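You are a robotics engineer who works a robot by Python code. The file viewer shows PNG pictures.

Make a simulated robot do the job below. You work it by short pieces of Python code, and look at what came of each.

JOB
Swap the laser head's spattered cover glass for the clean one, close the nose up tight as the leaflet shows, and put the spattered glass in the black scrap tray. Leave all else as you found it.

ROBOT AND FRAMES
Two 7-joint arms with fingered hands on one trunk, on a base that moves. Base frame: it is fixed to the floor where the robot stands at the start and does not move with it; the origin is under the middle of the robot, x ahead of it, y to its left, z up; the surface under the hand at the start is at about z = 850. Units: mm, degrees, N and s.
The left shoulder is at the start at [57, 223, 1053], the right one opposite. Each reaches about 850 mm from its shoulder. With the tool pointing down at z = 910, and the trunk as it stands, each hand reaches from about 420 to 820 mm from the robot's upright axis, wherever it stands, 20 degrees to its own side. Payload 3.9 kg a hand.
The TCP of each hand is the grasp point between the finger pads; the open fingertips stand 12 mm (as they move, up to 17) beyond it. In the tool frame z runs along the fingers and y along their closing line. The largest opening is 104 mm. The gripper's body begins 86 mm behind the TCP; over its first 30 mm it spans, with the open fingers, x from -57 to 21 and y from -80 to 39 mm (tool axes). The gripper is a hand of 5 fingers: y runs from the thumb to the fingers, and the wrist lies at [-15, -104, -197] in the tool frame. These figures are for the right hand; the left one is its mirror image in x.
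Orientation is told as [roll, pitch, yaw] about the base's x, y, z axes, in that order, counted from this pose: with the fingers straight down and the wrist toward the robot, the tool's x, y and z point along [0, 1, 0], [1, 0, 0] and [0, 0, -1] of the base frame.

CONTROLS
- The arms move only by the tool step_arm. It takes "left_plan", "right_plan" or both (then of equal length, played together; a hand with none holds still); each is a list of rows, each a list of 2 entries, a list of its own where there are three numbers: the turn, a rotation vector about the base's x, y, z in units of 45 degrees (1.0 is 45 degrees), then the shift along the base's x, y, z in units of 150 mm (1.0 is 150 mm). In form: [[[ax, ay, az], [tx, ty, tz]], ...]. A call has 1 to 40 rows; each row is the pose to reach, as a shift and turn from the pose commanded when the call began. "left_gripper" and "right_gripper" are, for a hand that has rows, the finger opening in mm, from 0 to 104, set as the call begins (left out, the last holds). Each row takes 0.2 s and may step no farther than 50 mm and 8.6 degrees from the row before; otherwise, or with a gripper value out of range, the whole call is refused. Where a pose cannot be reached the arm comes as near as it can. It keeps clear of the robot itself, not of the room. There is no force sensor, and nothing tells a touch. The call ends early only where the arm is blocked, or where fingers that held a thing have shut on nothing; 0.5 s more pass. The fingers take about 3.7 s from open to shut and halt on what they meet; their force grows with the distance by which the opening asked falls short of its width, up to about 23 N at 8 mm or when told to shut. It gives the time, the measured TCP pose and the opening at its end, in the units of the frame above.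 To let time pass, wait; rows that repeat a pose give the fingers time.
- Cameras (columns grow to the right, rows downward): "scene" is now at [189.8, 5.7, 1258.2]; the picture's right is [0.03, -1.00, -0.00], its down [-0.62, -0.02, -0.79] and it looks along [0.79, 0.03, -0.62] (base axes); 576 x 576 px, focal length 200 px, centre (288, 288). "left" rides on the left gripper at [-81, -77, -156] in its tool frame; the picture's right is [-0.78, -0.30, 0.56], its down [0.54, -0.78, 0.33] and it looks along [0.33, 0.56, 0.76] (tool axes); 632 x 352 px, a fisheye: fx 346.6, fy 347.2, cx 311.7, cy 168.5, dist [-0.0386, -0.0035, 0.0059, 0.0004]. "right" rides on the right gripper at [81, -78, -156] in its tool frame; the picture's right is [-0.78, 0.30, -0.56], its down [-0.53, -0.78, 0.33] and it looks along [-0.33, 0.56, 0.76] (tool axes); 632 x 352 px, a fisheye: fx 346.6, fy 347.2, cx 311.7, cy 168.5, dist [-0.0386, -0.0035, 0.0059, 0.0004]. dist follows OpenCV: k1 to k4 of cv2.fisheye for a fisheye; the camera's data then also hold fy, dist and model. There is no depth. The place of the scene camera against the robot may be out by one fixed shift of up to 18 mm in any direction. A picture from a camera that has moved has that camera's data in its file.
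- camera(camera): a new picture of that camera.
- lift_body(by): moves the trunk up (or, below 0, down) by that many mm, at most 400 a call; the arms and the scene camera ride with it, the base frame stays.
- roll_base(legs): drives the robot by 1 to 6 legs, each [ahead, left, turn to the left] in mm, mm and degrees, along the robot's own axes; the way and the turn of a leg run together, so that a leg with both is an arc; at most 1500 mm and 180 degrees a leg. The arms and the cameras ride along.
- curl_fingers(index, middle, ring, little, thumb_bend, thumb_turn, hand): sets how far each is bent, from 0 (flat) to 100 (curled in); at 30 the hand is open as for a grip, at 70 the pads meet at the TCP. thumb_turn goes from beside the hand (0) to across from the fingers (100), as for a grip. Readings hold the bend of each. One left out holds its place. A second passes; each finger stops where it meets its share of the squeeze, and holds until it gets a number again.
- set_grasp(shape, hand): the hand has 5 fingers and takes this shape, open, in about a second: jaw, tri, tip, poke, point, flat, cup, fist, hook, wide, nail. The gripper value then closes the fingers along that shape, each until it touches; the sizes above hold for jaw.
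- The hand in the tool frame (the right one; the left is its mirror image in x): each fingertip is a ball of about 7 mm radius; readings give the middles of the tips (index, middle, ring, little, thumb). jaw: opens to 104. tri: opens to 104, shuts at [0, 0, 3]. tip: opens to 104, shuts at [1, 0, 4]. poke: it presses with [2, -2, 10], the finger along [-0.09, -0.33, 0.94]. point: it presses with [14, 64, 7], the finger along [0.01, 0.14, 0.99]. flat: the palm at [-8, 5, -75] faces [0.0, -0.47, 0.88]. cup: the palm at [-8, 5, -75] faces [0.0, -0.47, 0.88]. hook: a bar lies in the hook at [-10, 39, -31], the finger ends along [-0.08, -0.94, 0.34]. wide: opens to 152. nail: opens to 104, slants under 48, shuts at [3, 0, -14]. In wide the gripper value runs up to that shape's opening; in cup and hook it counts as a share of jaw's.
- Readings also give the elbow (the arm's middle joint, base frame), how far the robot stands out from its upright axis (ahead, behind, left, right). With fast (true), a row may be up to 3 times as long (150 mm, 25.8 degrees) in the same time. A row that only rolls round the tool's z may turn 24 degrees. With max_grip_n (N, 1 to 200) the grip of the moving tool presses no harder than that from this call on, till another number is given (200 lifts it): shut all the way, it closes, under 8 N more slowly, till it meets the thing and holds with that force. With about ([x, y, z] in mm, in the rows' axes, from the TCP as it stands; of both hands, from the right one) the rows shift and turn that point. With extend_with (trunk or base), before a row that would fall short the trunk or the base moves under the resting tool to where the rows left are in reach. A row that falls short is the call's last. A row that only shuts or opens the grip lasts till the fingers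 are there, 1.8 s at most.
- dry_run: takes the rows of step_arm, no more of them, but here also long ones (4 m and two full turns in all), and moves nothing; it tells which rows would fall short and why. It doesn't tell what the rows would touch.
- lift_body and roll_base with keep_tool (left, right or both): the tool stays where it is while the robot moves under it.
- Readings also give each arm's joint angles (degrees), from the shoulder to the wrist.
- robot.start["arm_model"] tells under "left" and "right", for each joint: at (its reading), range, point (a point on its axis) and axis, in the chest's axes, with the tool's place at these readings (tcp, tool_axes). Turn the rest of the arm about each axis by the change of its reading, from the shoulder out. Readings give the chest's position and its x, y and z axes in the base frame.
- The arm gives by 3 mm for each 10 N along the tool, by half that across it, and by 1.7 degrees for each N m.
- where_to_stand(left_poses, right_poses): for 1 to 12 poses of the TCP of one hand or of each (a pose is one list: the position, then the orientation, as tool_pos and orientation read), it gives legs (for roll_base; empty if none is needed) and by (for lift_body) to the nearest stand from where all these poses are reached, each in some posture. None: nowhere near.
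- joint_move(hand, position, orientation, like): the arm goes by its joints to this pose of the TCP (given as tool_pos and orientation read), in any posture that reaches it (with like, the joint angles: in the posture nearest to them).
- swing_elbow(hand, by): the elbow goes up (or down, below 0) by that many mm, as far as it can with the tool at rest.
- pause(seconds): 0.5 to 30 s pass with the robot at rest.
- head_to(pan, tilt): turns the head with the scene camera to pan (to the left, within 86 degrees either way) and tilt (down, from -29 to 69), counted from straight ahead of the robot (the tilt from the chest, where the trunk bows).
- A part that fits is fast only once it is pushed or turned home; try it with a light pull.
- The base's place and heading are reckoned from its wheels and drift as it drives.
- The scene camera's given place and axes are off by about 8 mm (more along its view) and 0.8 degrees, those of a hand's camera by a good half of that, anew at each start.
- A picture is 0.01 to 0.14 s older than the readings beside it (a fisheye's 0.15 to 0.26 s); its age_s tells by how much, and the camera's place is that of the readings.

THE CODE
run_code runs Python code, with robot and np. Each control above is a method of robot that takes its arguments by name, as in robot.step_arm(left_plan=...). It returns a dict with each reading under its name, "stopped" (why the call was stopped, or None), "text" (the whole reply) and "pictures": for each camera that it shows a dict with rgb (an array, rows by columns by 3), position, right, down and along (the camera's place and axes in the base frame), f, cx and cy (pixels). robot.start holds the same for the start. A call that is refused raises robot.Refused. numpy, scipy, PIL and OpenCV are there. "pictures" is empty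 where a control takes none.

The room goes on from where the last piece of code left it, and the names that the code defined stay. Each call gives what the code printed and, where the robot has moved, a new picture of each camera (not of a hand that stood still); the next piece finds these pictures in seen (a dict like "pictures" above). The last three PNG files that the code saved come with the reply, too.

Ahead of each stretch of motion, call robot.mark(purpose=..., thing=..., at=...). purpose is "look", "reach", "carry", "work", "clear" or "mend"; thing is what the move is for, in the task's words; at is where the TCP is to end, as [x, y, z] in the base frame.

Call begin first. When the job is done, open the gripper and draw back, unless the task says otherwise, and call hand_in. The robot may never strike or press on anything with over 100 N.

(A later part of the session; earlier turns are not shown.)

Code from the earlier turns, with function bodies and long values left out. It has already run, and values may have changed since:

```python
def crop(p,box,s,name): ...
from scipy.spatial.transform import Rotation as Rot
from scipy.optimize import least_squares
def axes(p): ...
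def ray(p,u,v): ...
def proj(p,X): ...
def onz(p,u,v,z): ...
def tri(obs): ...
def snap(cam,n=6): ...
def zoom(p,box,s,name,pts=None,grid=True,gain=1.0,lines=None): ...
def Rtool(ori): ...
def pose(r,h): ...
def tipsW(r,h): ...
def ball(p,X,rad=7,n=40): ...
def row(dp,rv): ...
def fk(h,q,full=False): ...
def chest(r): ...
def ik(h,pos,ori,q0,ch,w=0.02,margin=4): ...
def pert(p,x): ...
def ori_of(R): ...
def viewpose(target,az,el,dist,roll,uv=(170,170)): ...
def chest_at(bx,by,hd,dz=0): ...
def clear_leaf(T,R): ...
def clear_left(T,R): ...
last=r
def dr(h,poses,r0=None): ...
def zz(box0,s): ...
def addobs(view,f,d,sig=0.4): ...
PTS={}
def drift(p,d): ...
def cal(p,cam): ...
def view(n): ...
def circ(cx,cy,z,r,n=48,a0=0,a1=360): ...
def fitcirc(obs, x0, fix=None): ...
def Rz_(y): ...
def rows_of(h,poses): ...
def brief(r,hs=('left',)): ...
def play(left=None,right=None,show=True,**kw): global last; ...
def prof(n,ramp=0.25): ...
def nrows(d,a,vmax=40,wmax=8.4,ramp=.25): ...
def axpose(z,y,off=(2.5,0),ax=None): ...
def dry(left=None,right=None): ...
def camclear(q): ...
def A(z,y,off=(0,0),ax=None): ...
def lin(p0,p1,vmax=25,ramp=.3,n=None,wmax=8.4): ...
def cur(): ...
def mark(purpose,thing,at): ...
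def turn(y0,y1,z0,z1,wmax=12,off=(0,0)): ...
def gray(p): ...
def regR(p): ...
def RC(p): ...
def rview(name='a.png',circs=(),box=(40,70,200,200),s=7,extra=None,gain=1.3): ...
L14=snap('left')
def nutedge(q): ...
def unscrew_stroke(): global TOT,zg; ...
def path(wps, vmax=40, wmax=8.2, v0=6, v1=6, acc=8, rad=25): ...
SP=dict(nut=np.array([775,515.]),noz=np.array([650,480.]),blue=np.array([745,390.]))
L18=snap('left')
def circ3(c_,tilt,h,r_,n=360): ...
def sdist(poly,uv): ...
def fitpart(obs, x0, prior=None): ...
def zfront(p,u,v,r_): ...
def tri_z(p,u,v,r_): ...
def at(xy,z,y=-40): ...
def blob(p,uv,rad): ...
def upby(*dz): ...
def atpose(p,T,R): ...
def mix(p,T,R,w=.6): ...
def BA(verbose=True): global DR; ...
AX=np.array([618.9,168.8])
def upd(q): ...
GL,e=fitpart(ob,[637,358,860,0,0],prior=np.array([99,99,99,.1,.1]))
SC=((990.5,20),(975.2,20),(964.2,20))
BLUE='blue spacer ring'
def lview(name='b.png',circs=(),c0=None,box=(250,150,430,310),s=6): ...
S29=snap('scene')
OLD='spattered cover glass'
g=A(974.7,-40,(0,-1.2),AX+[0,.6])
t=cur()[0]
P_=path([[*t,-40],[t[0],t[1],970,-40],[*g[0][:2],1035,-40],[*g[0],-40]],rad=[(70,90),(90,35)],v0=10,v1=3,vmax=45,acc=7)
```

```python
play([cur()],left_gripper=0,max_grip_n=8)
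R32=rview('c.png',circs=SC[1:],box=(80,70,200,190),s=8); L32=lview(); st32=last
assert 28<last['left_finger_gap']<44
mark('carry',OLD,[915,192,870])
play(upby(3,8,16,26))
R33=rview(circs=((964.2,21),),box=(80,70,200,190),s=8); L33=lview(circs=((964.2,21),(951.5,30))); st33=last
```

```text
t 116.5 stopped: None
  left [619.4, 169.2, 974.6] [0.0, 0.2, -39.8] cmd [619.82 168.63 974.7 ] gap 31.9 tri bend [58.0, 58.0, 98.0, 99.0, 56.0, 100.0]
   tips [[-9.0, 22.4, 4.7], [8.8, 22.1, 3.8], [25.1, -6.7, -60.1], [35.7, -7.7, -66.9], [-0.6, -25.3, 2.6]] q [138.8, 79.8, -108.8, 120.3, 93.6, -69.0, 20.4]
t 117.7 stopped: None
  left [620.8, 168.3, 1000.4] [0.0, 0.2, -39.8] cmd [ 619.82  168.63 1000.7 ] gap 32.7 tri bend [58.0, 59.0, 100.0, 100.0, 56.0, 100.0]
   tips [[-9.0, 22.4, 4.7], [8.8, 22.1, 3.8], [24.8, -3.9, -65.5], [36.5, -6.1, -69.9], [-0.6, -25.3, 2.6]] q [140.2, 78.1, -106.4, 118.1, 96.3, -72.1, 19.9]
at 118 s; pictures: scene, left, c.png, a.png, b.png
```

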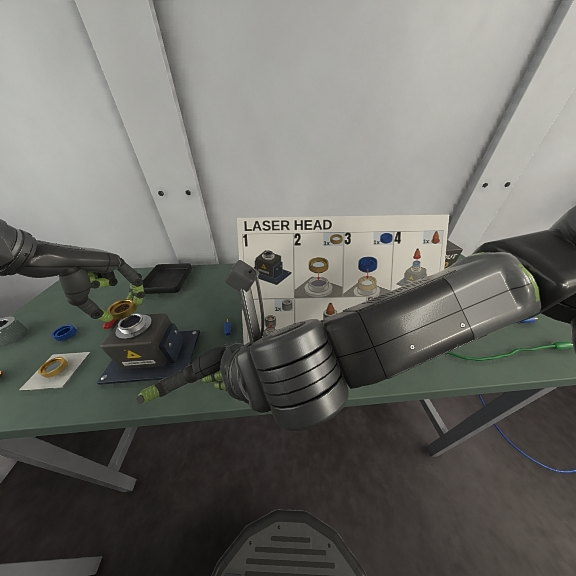

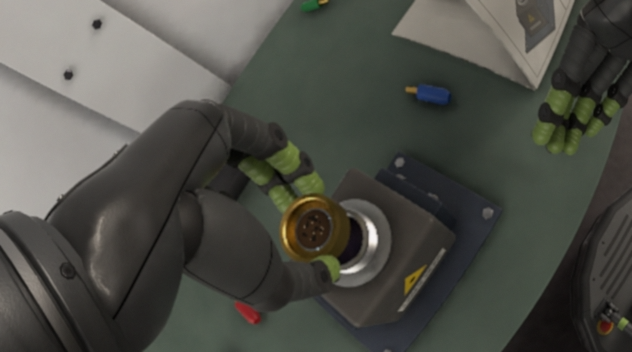

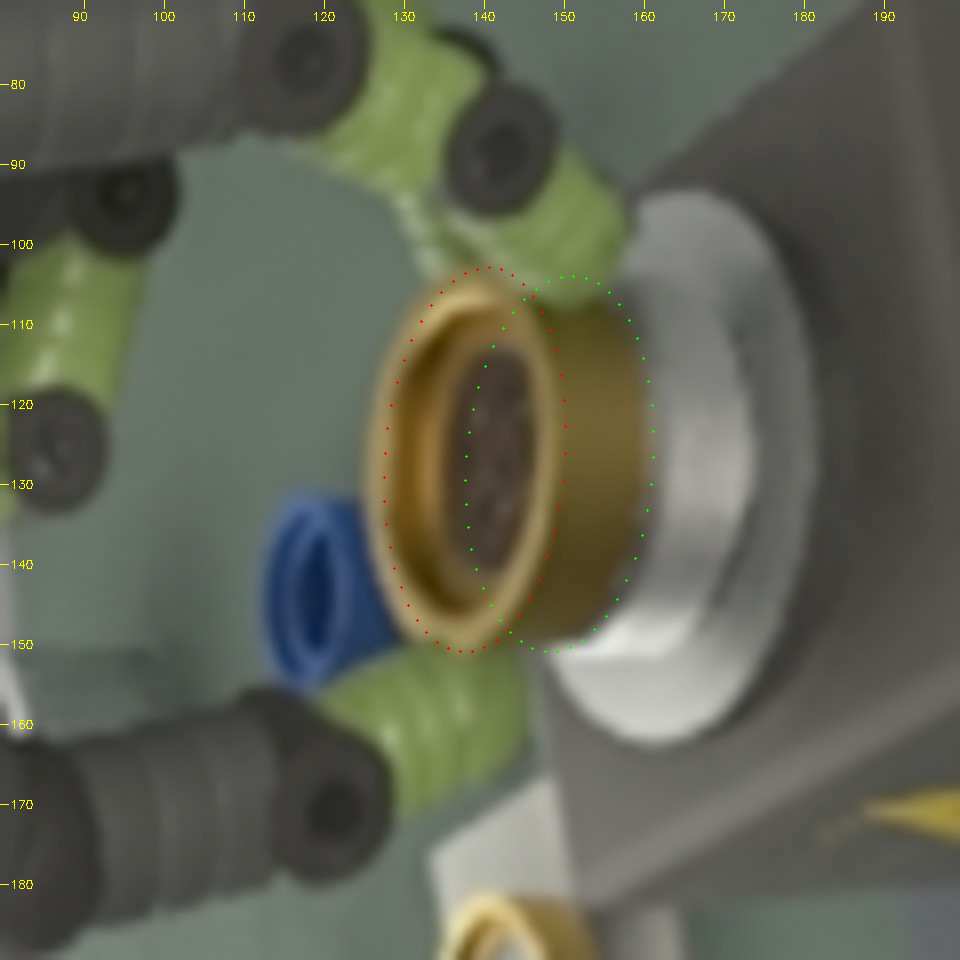

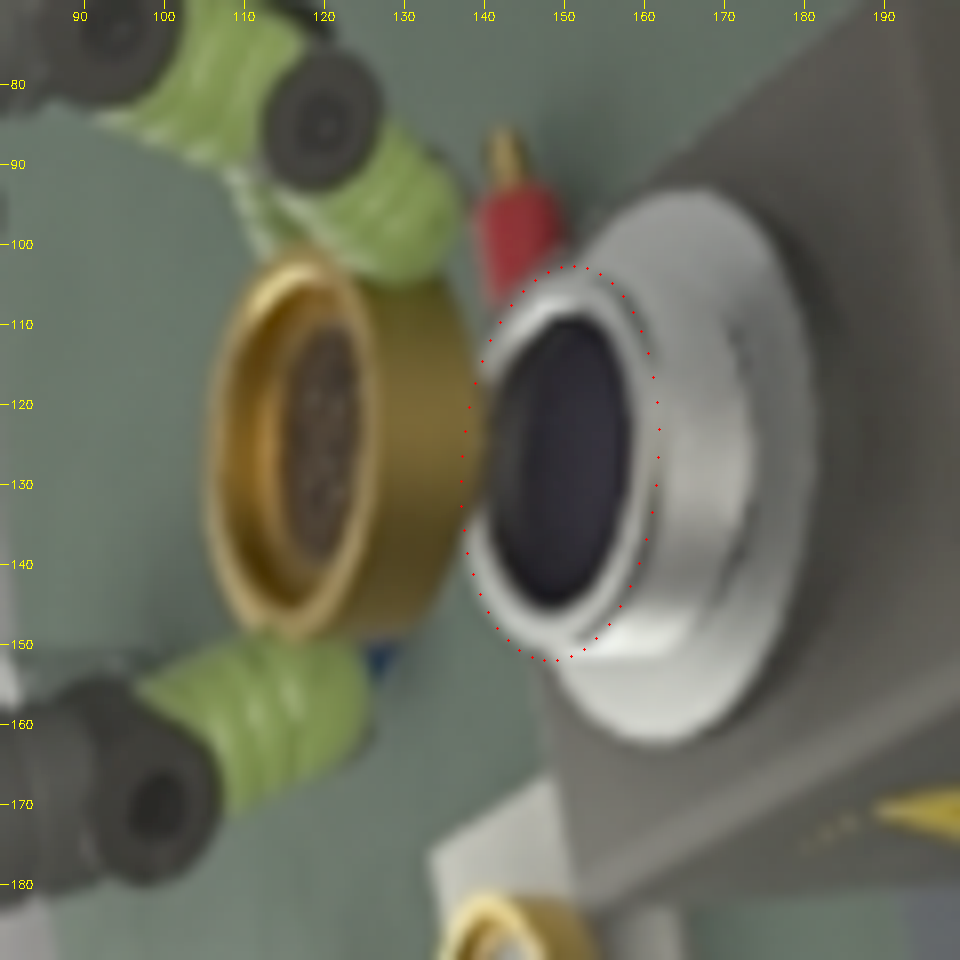

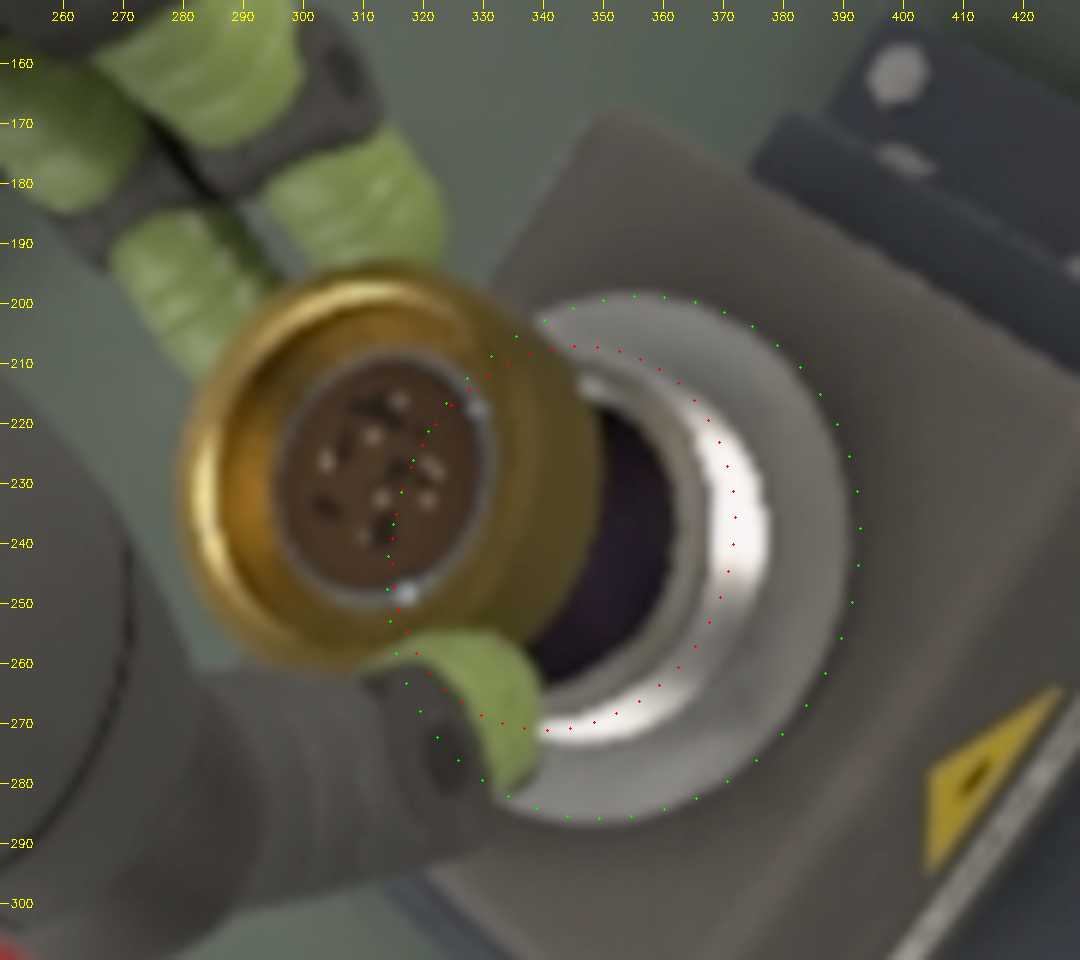

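```python
zoom(L18,(510,10,632,160),7,'a.png',gain=2)
zoom(L14,(270,0,390,90),8,'b.png',gain=2)
for y in (-12,0):
    t=cur()[0]
    P_=path([[*t,-40],[t[0],t[1],1025,-40],[918,192,960,y],[918,192,875,y]],rad=[(20,50),(100,50)],v0=10,v1=3,vmax=42,acc=6)
    print(y,dry(P_))
q,e=ik('left',[918,192,870],[0,0,-12],np.array([109,39,-113,48,88,-51,20.]),chest(last)); print(q,e,fk('left',q,True)[2][3:6]@chest(last)[1].T+chest(last)[0])
```

```text
-12 every row is in reach
0 every row is in reach
[ 107.52   41.68 -107.13   45.64   95.64  -49.49   11.45] 0.005743114982268394 [[ 529.62  316.85 1084.24]
 [ 627.13  300.88 1081.77]
 [ 819.01  228.42 1067.25]]
at 118 s; pictures: scene, a.png, b.png
```

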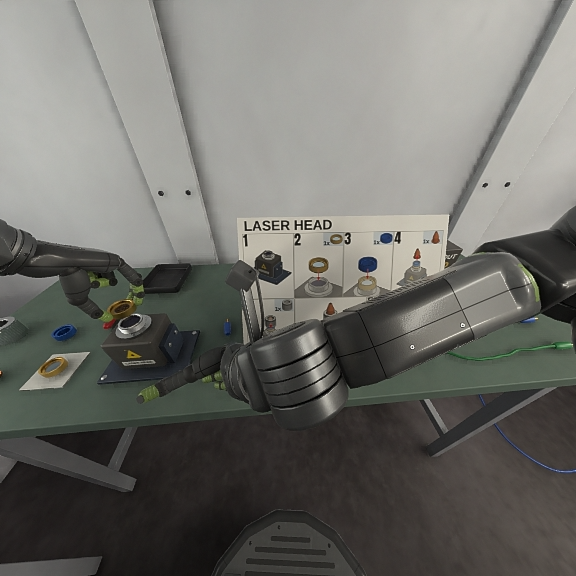

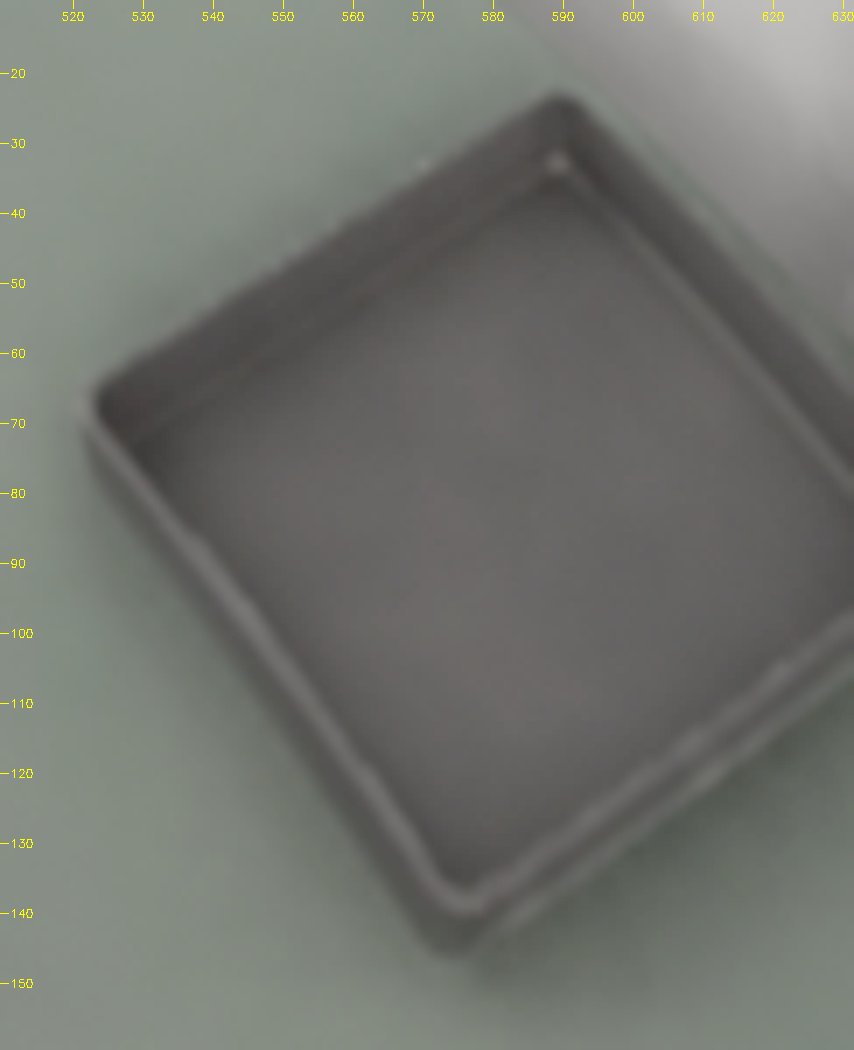

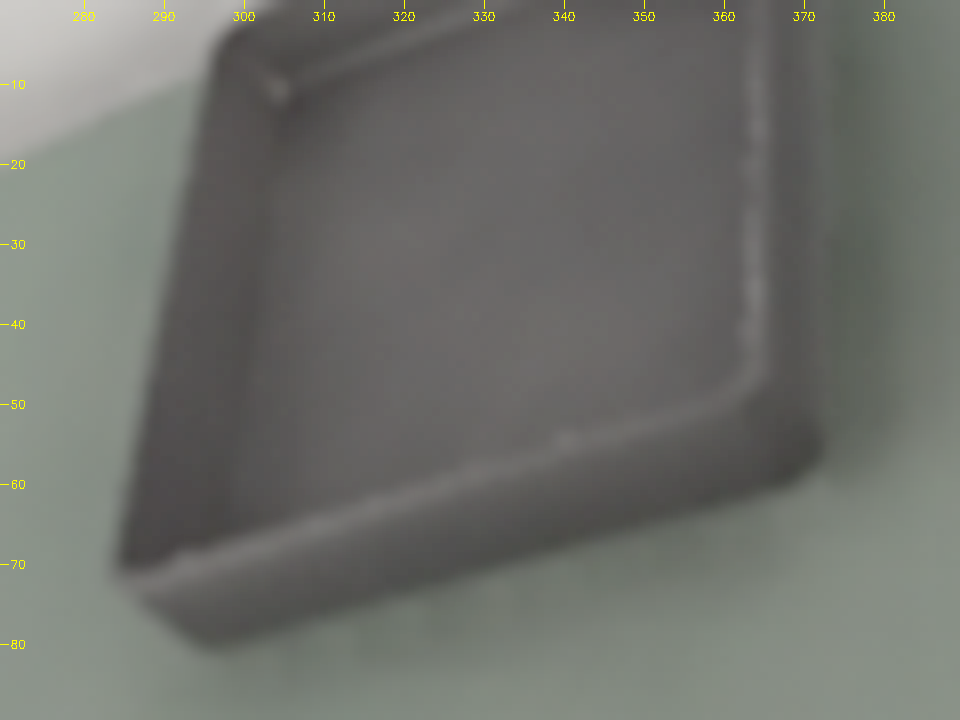

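```python
fa=zz((510,10),7); fb=zz((270,0),8); p18=view('L18'); p14=cal(L14,'left'); pS=view('S1'); fs=zz((10,255),6)
for n,a,b,c_ in (('rim FL',(83,408),(120,585),(762,190)),('rim FR',(463,908),(758,385),(990,187)),('rim BL',(561,92),(218,38),(882,54)),('foot FR',(450,962),(826,462),(1007,221)),('floor BL',(558,163),(280,90),None)):
    ob=[(p18,*fa(*a)),(p14,*fb(*b))]+([(pS,*fs(*c_))] if c_ else [])
    print(n,tri(ob))
print(onz(p18,*fa(558,170),855))
```

```text
rim FL (array([865.51, 255.93, 880.69]), [array([-0.6,  0.3]), array([-0.6, -1.8]), array([0.1, 0.6])])
rim FR (array([842.67, 147.75, 877.22]), [array([-0.8, -0. ]), array([-0.7, -0.8]), array([0.4, 0.2])])
rim BL (array([996.32, 228.67, 878.23]), [array([-0.7, -0. ]), array([-0.1, -1.7]), array([-0. ,  0.6])])
foot FR (array([843.49, 147.34, 855.04]), [array([-0.4, -0.1]), array([-0.4,  0. ]), array([ 0.3, -0. ])])
floor BL (array([997.87, 228.57, 856.54]), [array([-0.4, -0.3]), array([ 0.4, -0.2])])
[997.54 227.51 855.  ]
at 118 s; pictures: none, as the robot has not moved
```

```python
TR_=np.array([918,188.]); t=cur()[0]
P_=path([[*t,-40],[t[0],t[1],1025,-40],[*TR_,965,-12],[*TR_,872.5,-12]],rad=[(20,50),(100,50)],v0=10,v1=3,vmax=42,acc=6)+[at(TR_,869.5,-12)]
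print(dry(P_)); mark('carry',OLD,P_[-1][0]); play(P_)
L34=lview('a.png',box=(200,80,480,340),s=4)
```

```text
every row is in reach
t 121.4 stopped: None
  left [919.6, 188.9, 869.5] [0.2, -0.1, -12.2] cmd [918.  188.  869.5] gap 32.3 tri bend [58.0, 59.0, 100.0, 100.0, 56.0, 100.0]
   tips [[-9.0, 22.4, 4.7], [8.8, 22.1, 3.8], [24.8, -3.9, -65.5], [36.5, -6.1, -69.9], [-0.6, -25.3, 2.6]] q [110.0, 40.9, -112.8, 46.1, 99.5, -47.7, 11.7]
at 121 s; pictures: scene, left, a.png
```

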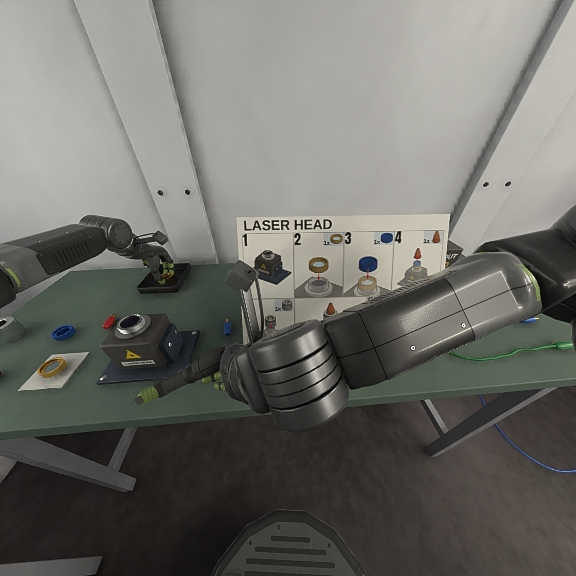

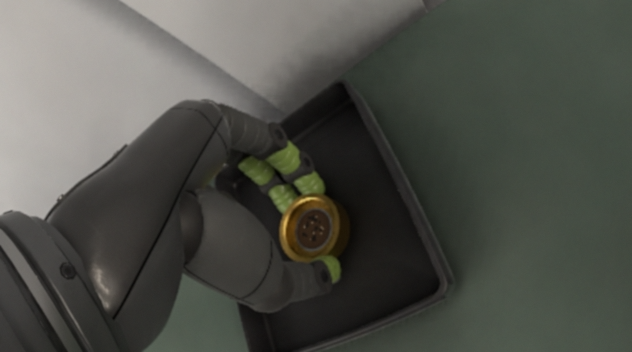

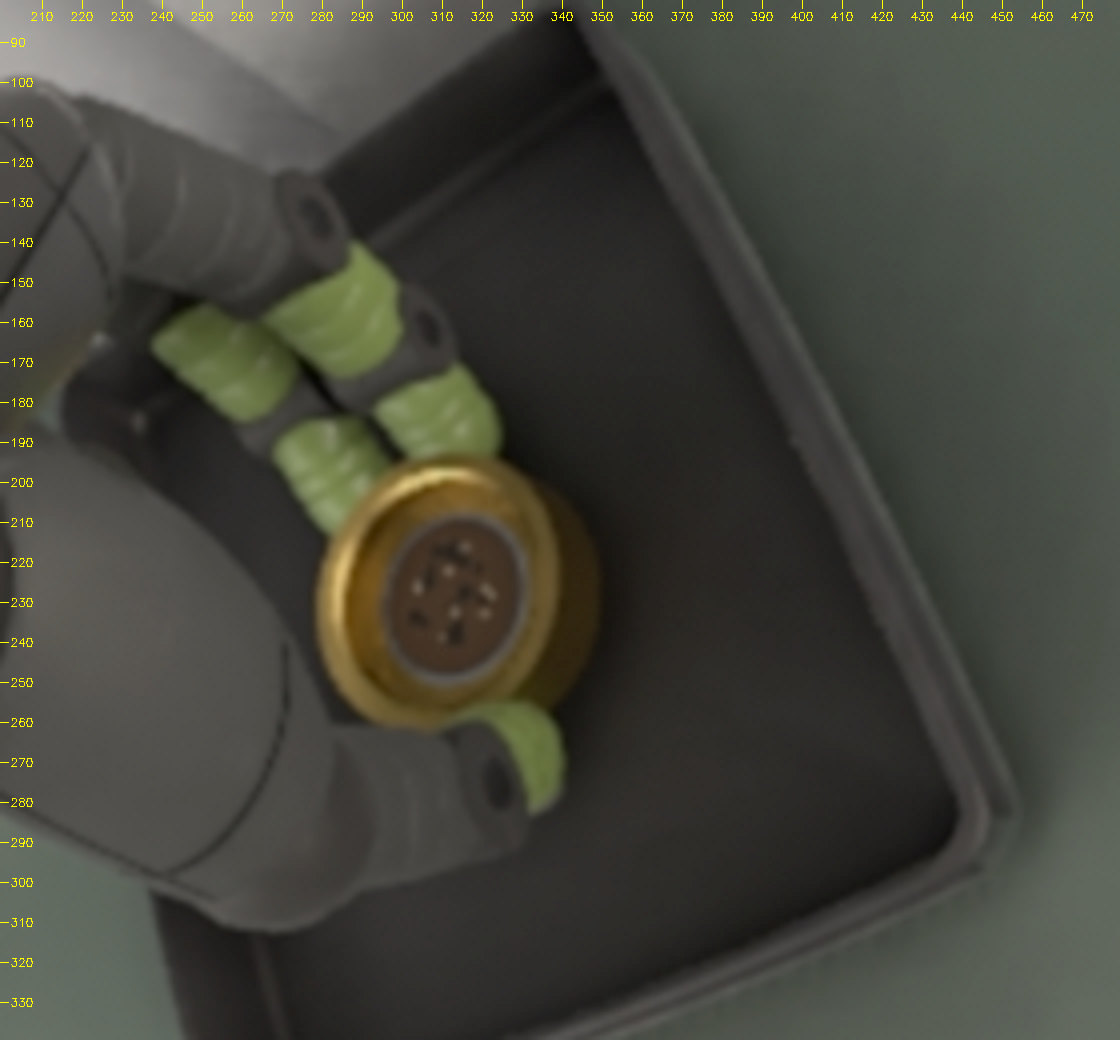

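```python
mark('clear',OLD,[*TR_,930])
play([cur()],left_gripper=52)
L35=lview('c.png',box=(200,80,480,340),s=4)
NEW='clean cover glass'
g=A(869.3,-40,(0,-1.2),GL[:2]); t=cur()[0]
P_=path([[*t,-12],[t[0],t[1],965,-12],[*g[0][:2],960,-40],[*g[0],-40]],rad=[(65,90),(90,60)],v0=10,v1=3,vmax=45,acc=7)
print(np.array([p[0] for p in P_]).round(),dry(P_))
mark('reach',NEW,g[0]); play(P_)
R36=rview(box=(100,155,180,235),s=12); L36=lview(circs=((858.7,20),(870.7,20)),c0=GL); st36=last
```

```text
t 123.2 stopped: None
  left [919.6, 188.7, 869.6] [0.0, -0.2, -12.3] cmd [918.  188.  869.5] gap 52.0 tri bend [50.0, 50.0, 96.0, 97.0, 50.0, 100.0]
   tips [[-8.8, 32.2, 4.2], [9.2, 32.1, 3.5], [25.5, -5.9, -57.0], [35.5, -7.3, -62.4], [0.1, -34.1, 3.1]] q [110.0, 40.9, -112.8, 46.1, 99.5, -47.7, 11.7]
[[918. 188. 883.]
 [918. 188. 903.]
 [913. 191. 930.]
 [893. 203. 954.]
 [859. 224. 964.]
 [821. 247. 963.]
 [782. 271. 963.]
 [744. 294. 962.]
 [706. 317. 961.]
 [671. 339. 955.]
 [647. 353. 935.]
 [639. 358. 910.]
 [638. 359. 889.]
 [638. 359. 876.]
 [638. 359. 869.]] every row is in reach
t 126.7 stopped: None
  left [635.7, 357.9, 872.0] [0.3, 0.2, -40.2] cmd [638.32 358.52 869.3 ] gap 52.1 tri bend [50.0, 50.0, 95.0, 96.0, 50.0, 100.0]
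   tips [[-8.8, 32.2, 4.2], [9.2, 32.1, 3.5], [24.6, -7.5, -55.6], [36.8, -7.8, -62.1], [0.1, -34.1, 3.1]] q [133.5, 103.6, -113.3, 105.7, 97.3, -66.5, -20.2]
at 127 s; pictures: scene, left, c.png, a.png, b.png
```

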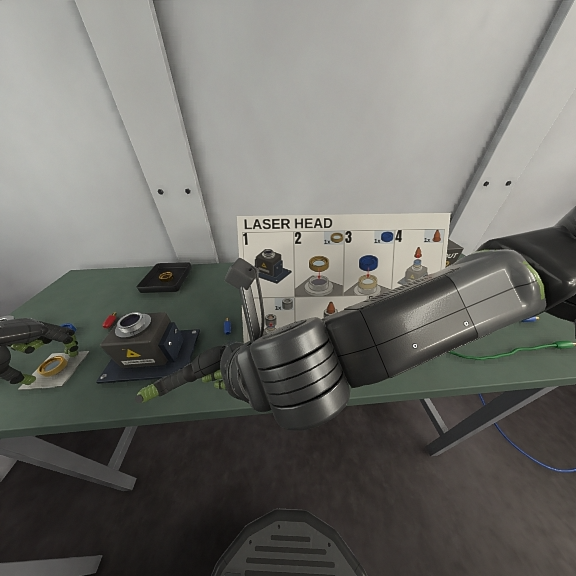

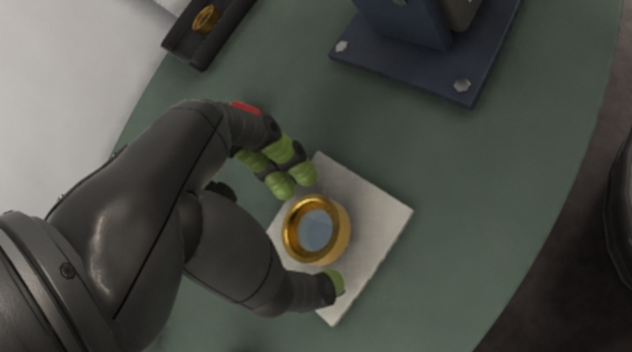

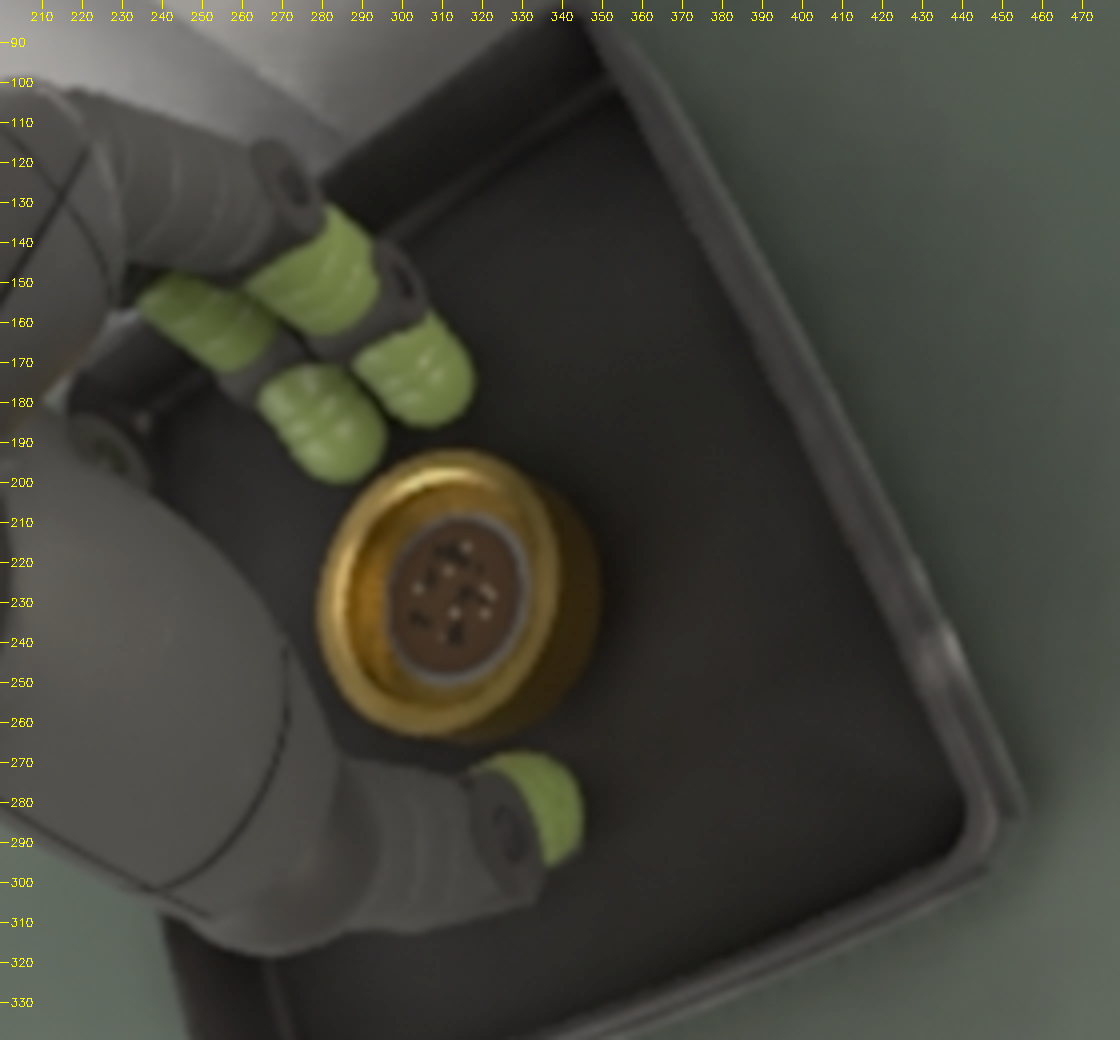

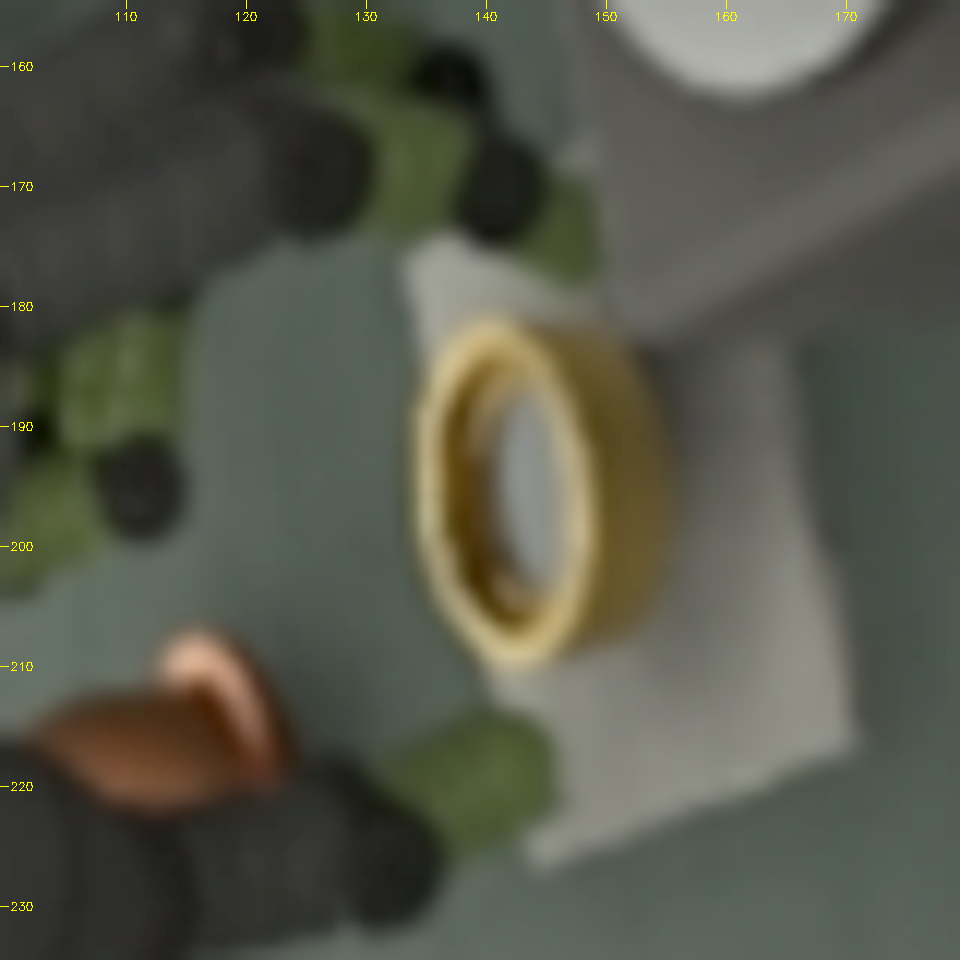

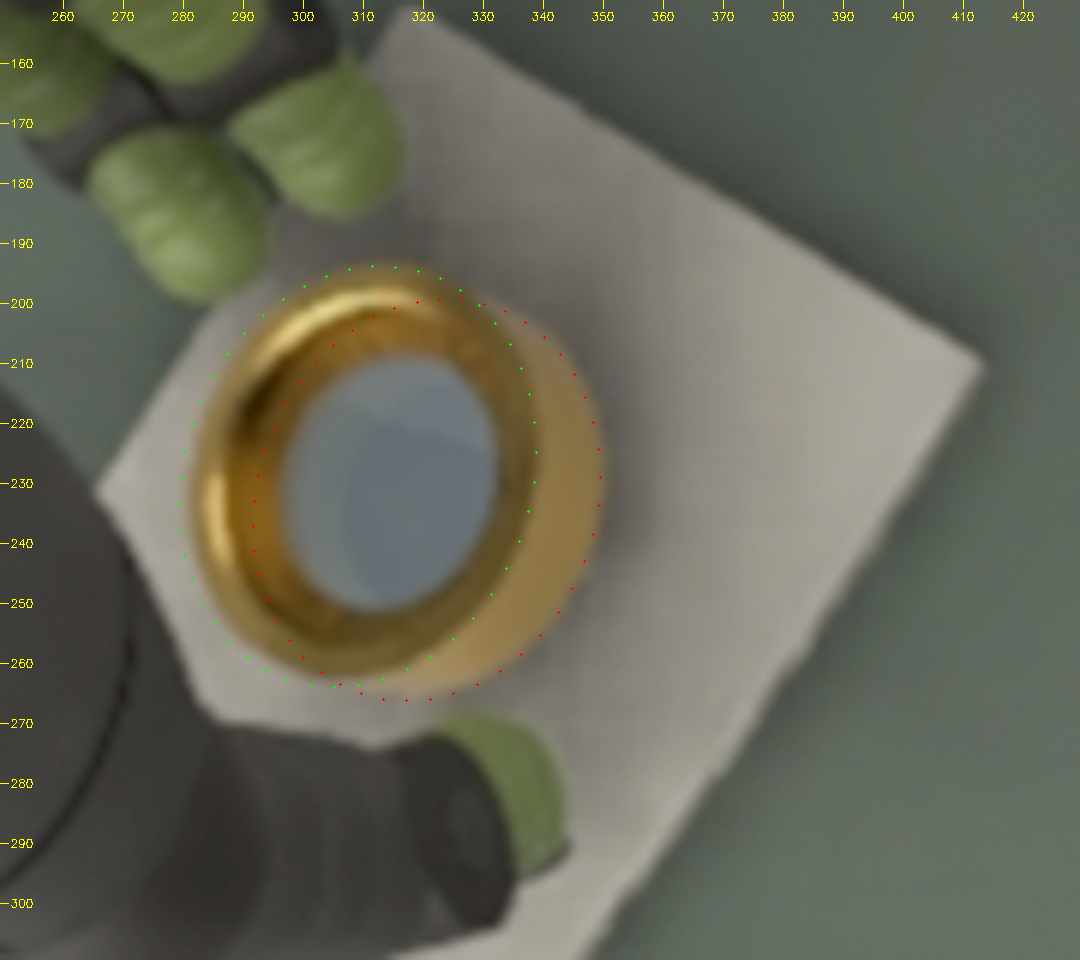

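```python
tp=np.array(last['left_fingertips'])[[0,1,4]]; t,R=pose(last,'left'); tc,Rc=cur()
zoom(R36,(110,160,170,230),14,'a.png',gain=1.5,pts=[np.vstack([ball(R36,X,n=24) for X in t+tp@R.T]),np.vstack([ball(R36,X,n=24) for X in tc+tp@Rc.T]),proj(R36,circ(*GL[:2],870.7,20))])
fl6=zz((250,150),6)
obs=[(PTS['tFR'],fl6(988,365)),(PTS['tBR'],fl6(402,3)),(PTS['tFL'],(332.7,327))]
for k in('FL','BL'):
    uv=proj(L36,PTS[k])[0]; obs.append((PTS[k],blob(L36,uv,5*346/np.linalg.norm(PTS[k]-L36['position']))))
def handfit(p,obs,T,R):
    def f(x):
        q=cal(atpose(p,T+x[:3],Rot.from_rotvec(np.radians(x[3:])).as_matrix()@R),'left')
        return np.r_[((proj(q,[o[0] for o in obs])-[o[1] for o in obs])/.5).ravel(),x[:3]/2,x[3:]/.2]
    s_=least_squares(f,np.zeros(6)); return s_.x,np.abs(s_.fun).max()
print(handfit(L36,obs,tc,Rc))
print(robot.camera(camera='left')['pictures']['left']['position']-atpose(L36,tc,Rc)['position'])
```

```text
(array([-1.68, -0.14,  3.91,  0.2 ,  0.18, -0.19]), np.float64(1.9568147324631635))
[-1.07 -1.17  1.24]
at 127 s; pictures: a.png
```

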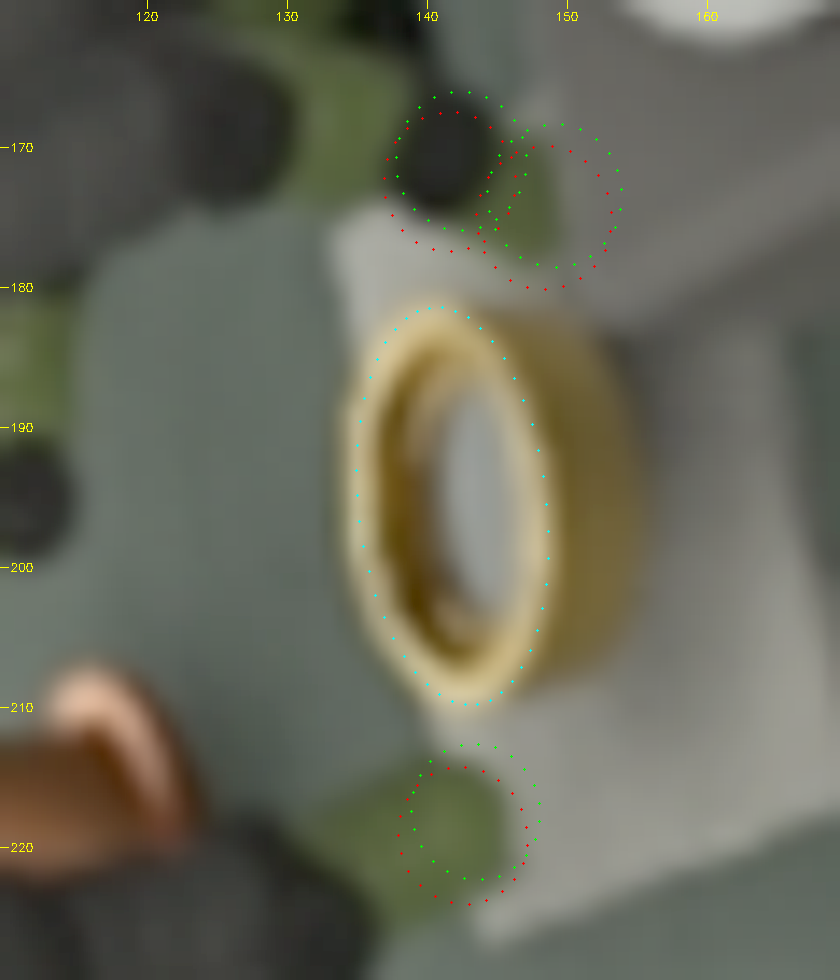

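```python
t,R=cur(); play([(t+[1.3,.3,-2.5],R)])
R37=rview(box=(100,155,180,235),s=12); L37=lview(circs=((858.7,20),(870.7,20)),c0=GL); st37=last
```

```text
t 127.2 stopped: None
  left [638.9, 359.8, 867.7] [0.1, 0.0, -40.1] cmd [639.62 358.82 866.8 ] gap 52.1 tri bend [50.0, 50.0, 95.0, 96.0, 50.0, 100.0]
   tips [[-8.8, 32.2, 4.2], [9.2, 32.1, 3.5], [24.6, -7.5, -55.6], [36.8, -7.8, -62.1], [0.1, -34.1, 3.1]] q [133.3, 103.3, -113.7, 105.2, 97.4, -65.9, -20.6]
at 127 s; pictures: scene, a.png, b.png
```

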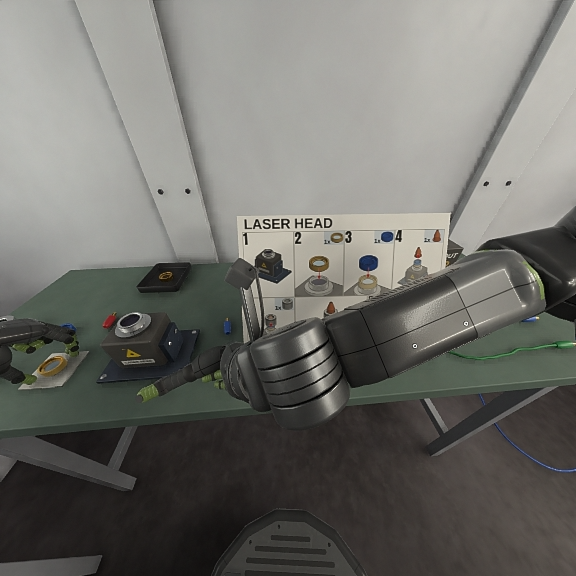

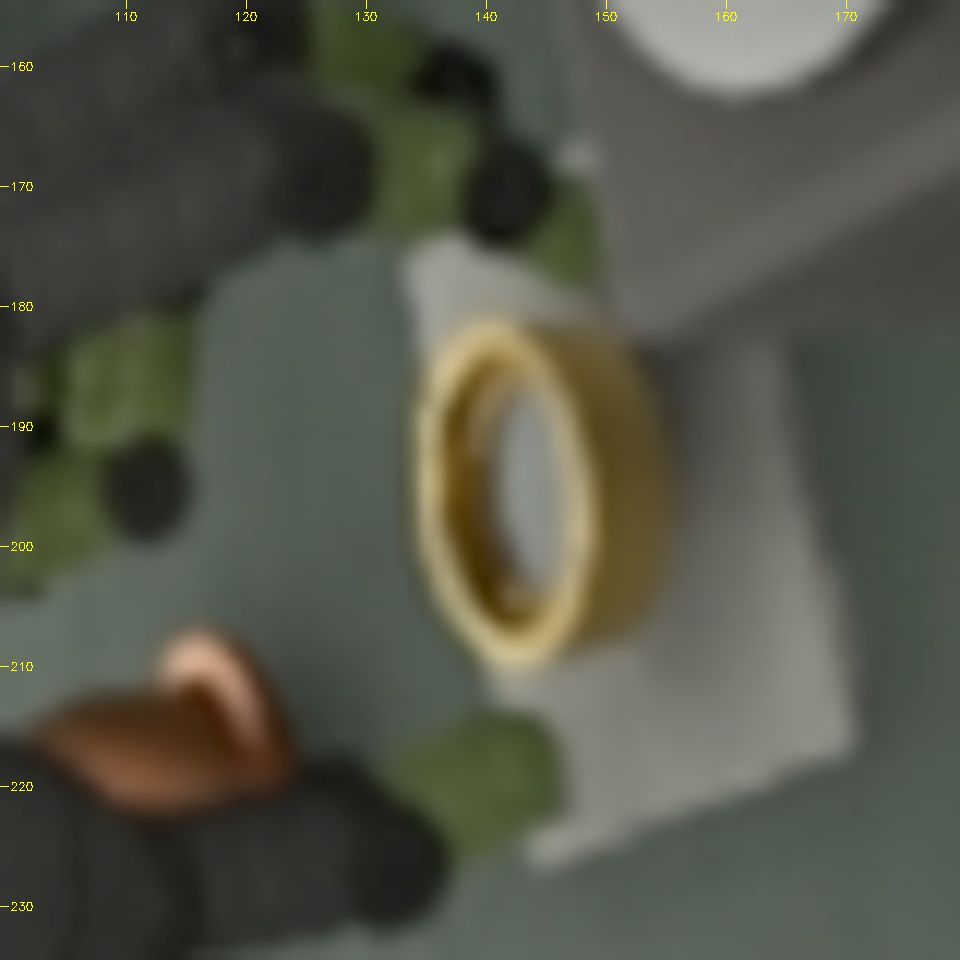

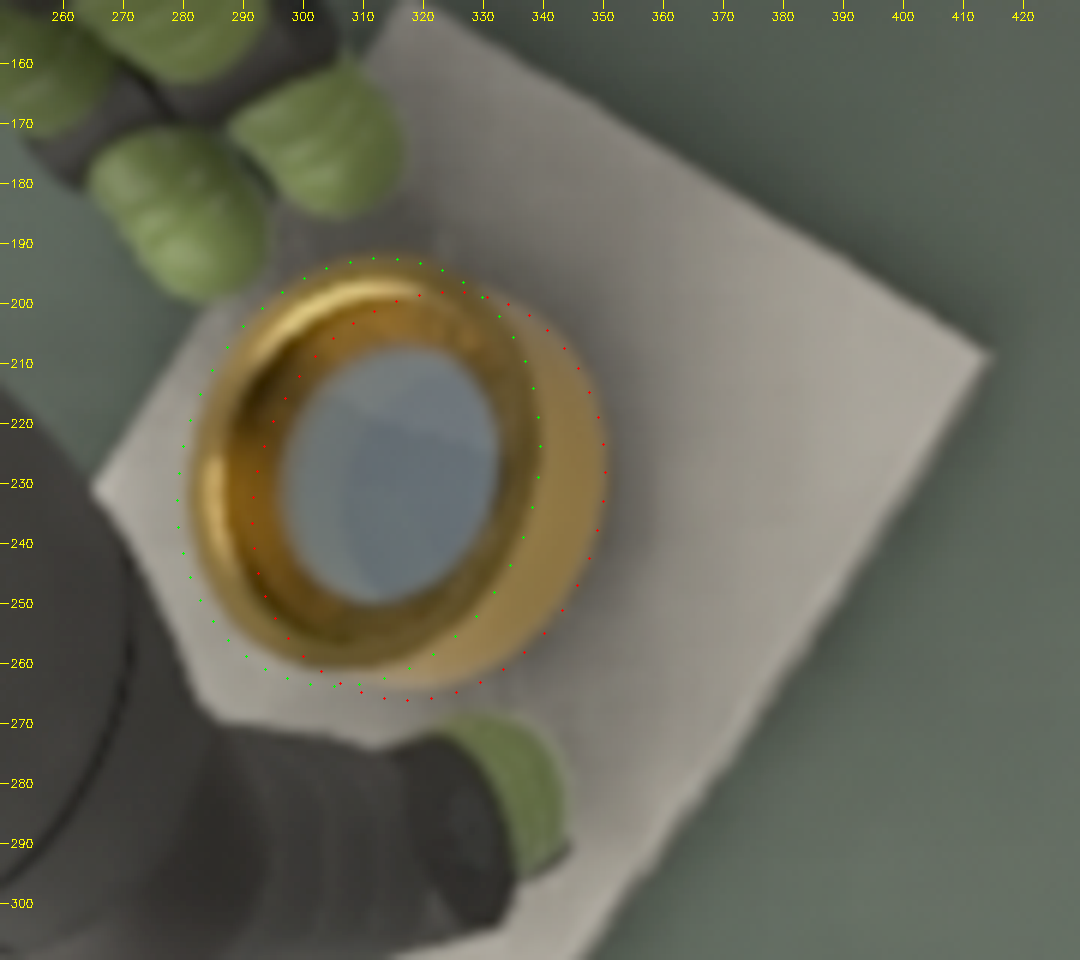

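```python
play([cur()],left_gripper=0,max_grip_n=8)
R38=rview(box=(100,155,180,235),s=12); L38=lview(); st38=last
```

```text
t 129.0 stopped: None
  left [639.8, 358.9, 868.6] [0.2, 0.1, -40.1] cmd [639.62 358.82 866.8 ] gap 32.7 tri bend [58.0, 59.0, 99.0, 100.0, 57.0, 100.0]
   tips [[-8.0, 23.5, 4.1], [8.8, 22.4, 4.1], [25.0, -7.5, -60.8], [36.2, -8.2, -66.5], [0.4, -26.4, 3.2]] q [133.2, 103.4, -113.7, 105.3, 97.4, -65.8, -20.6]
at 129 s; pictures: scene, left, a.png, b.png
```

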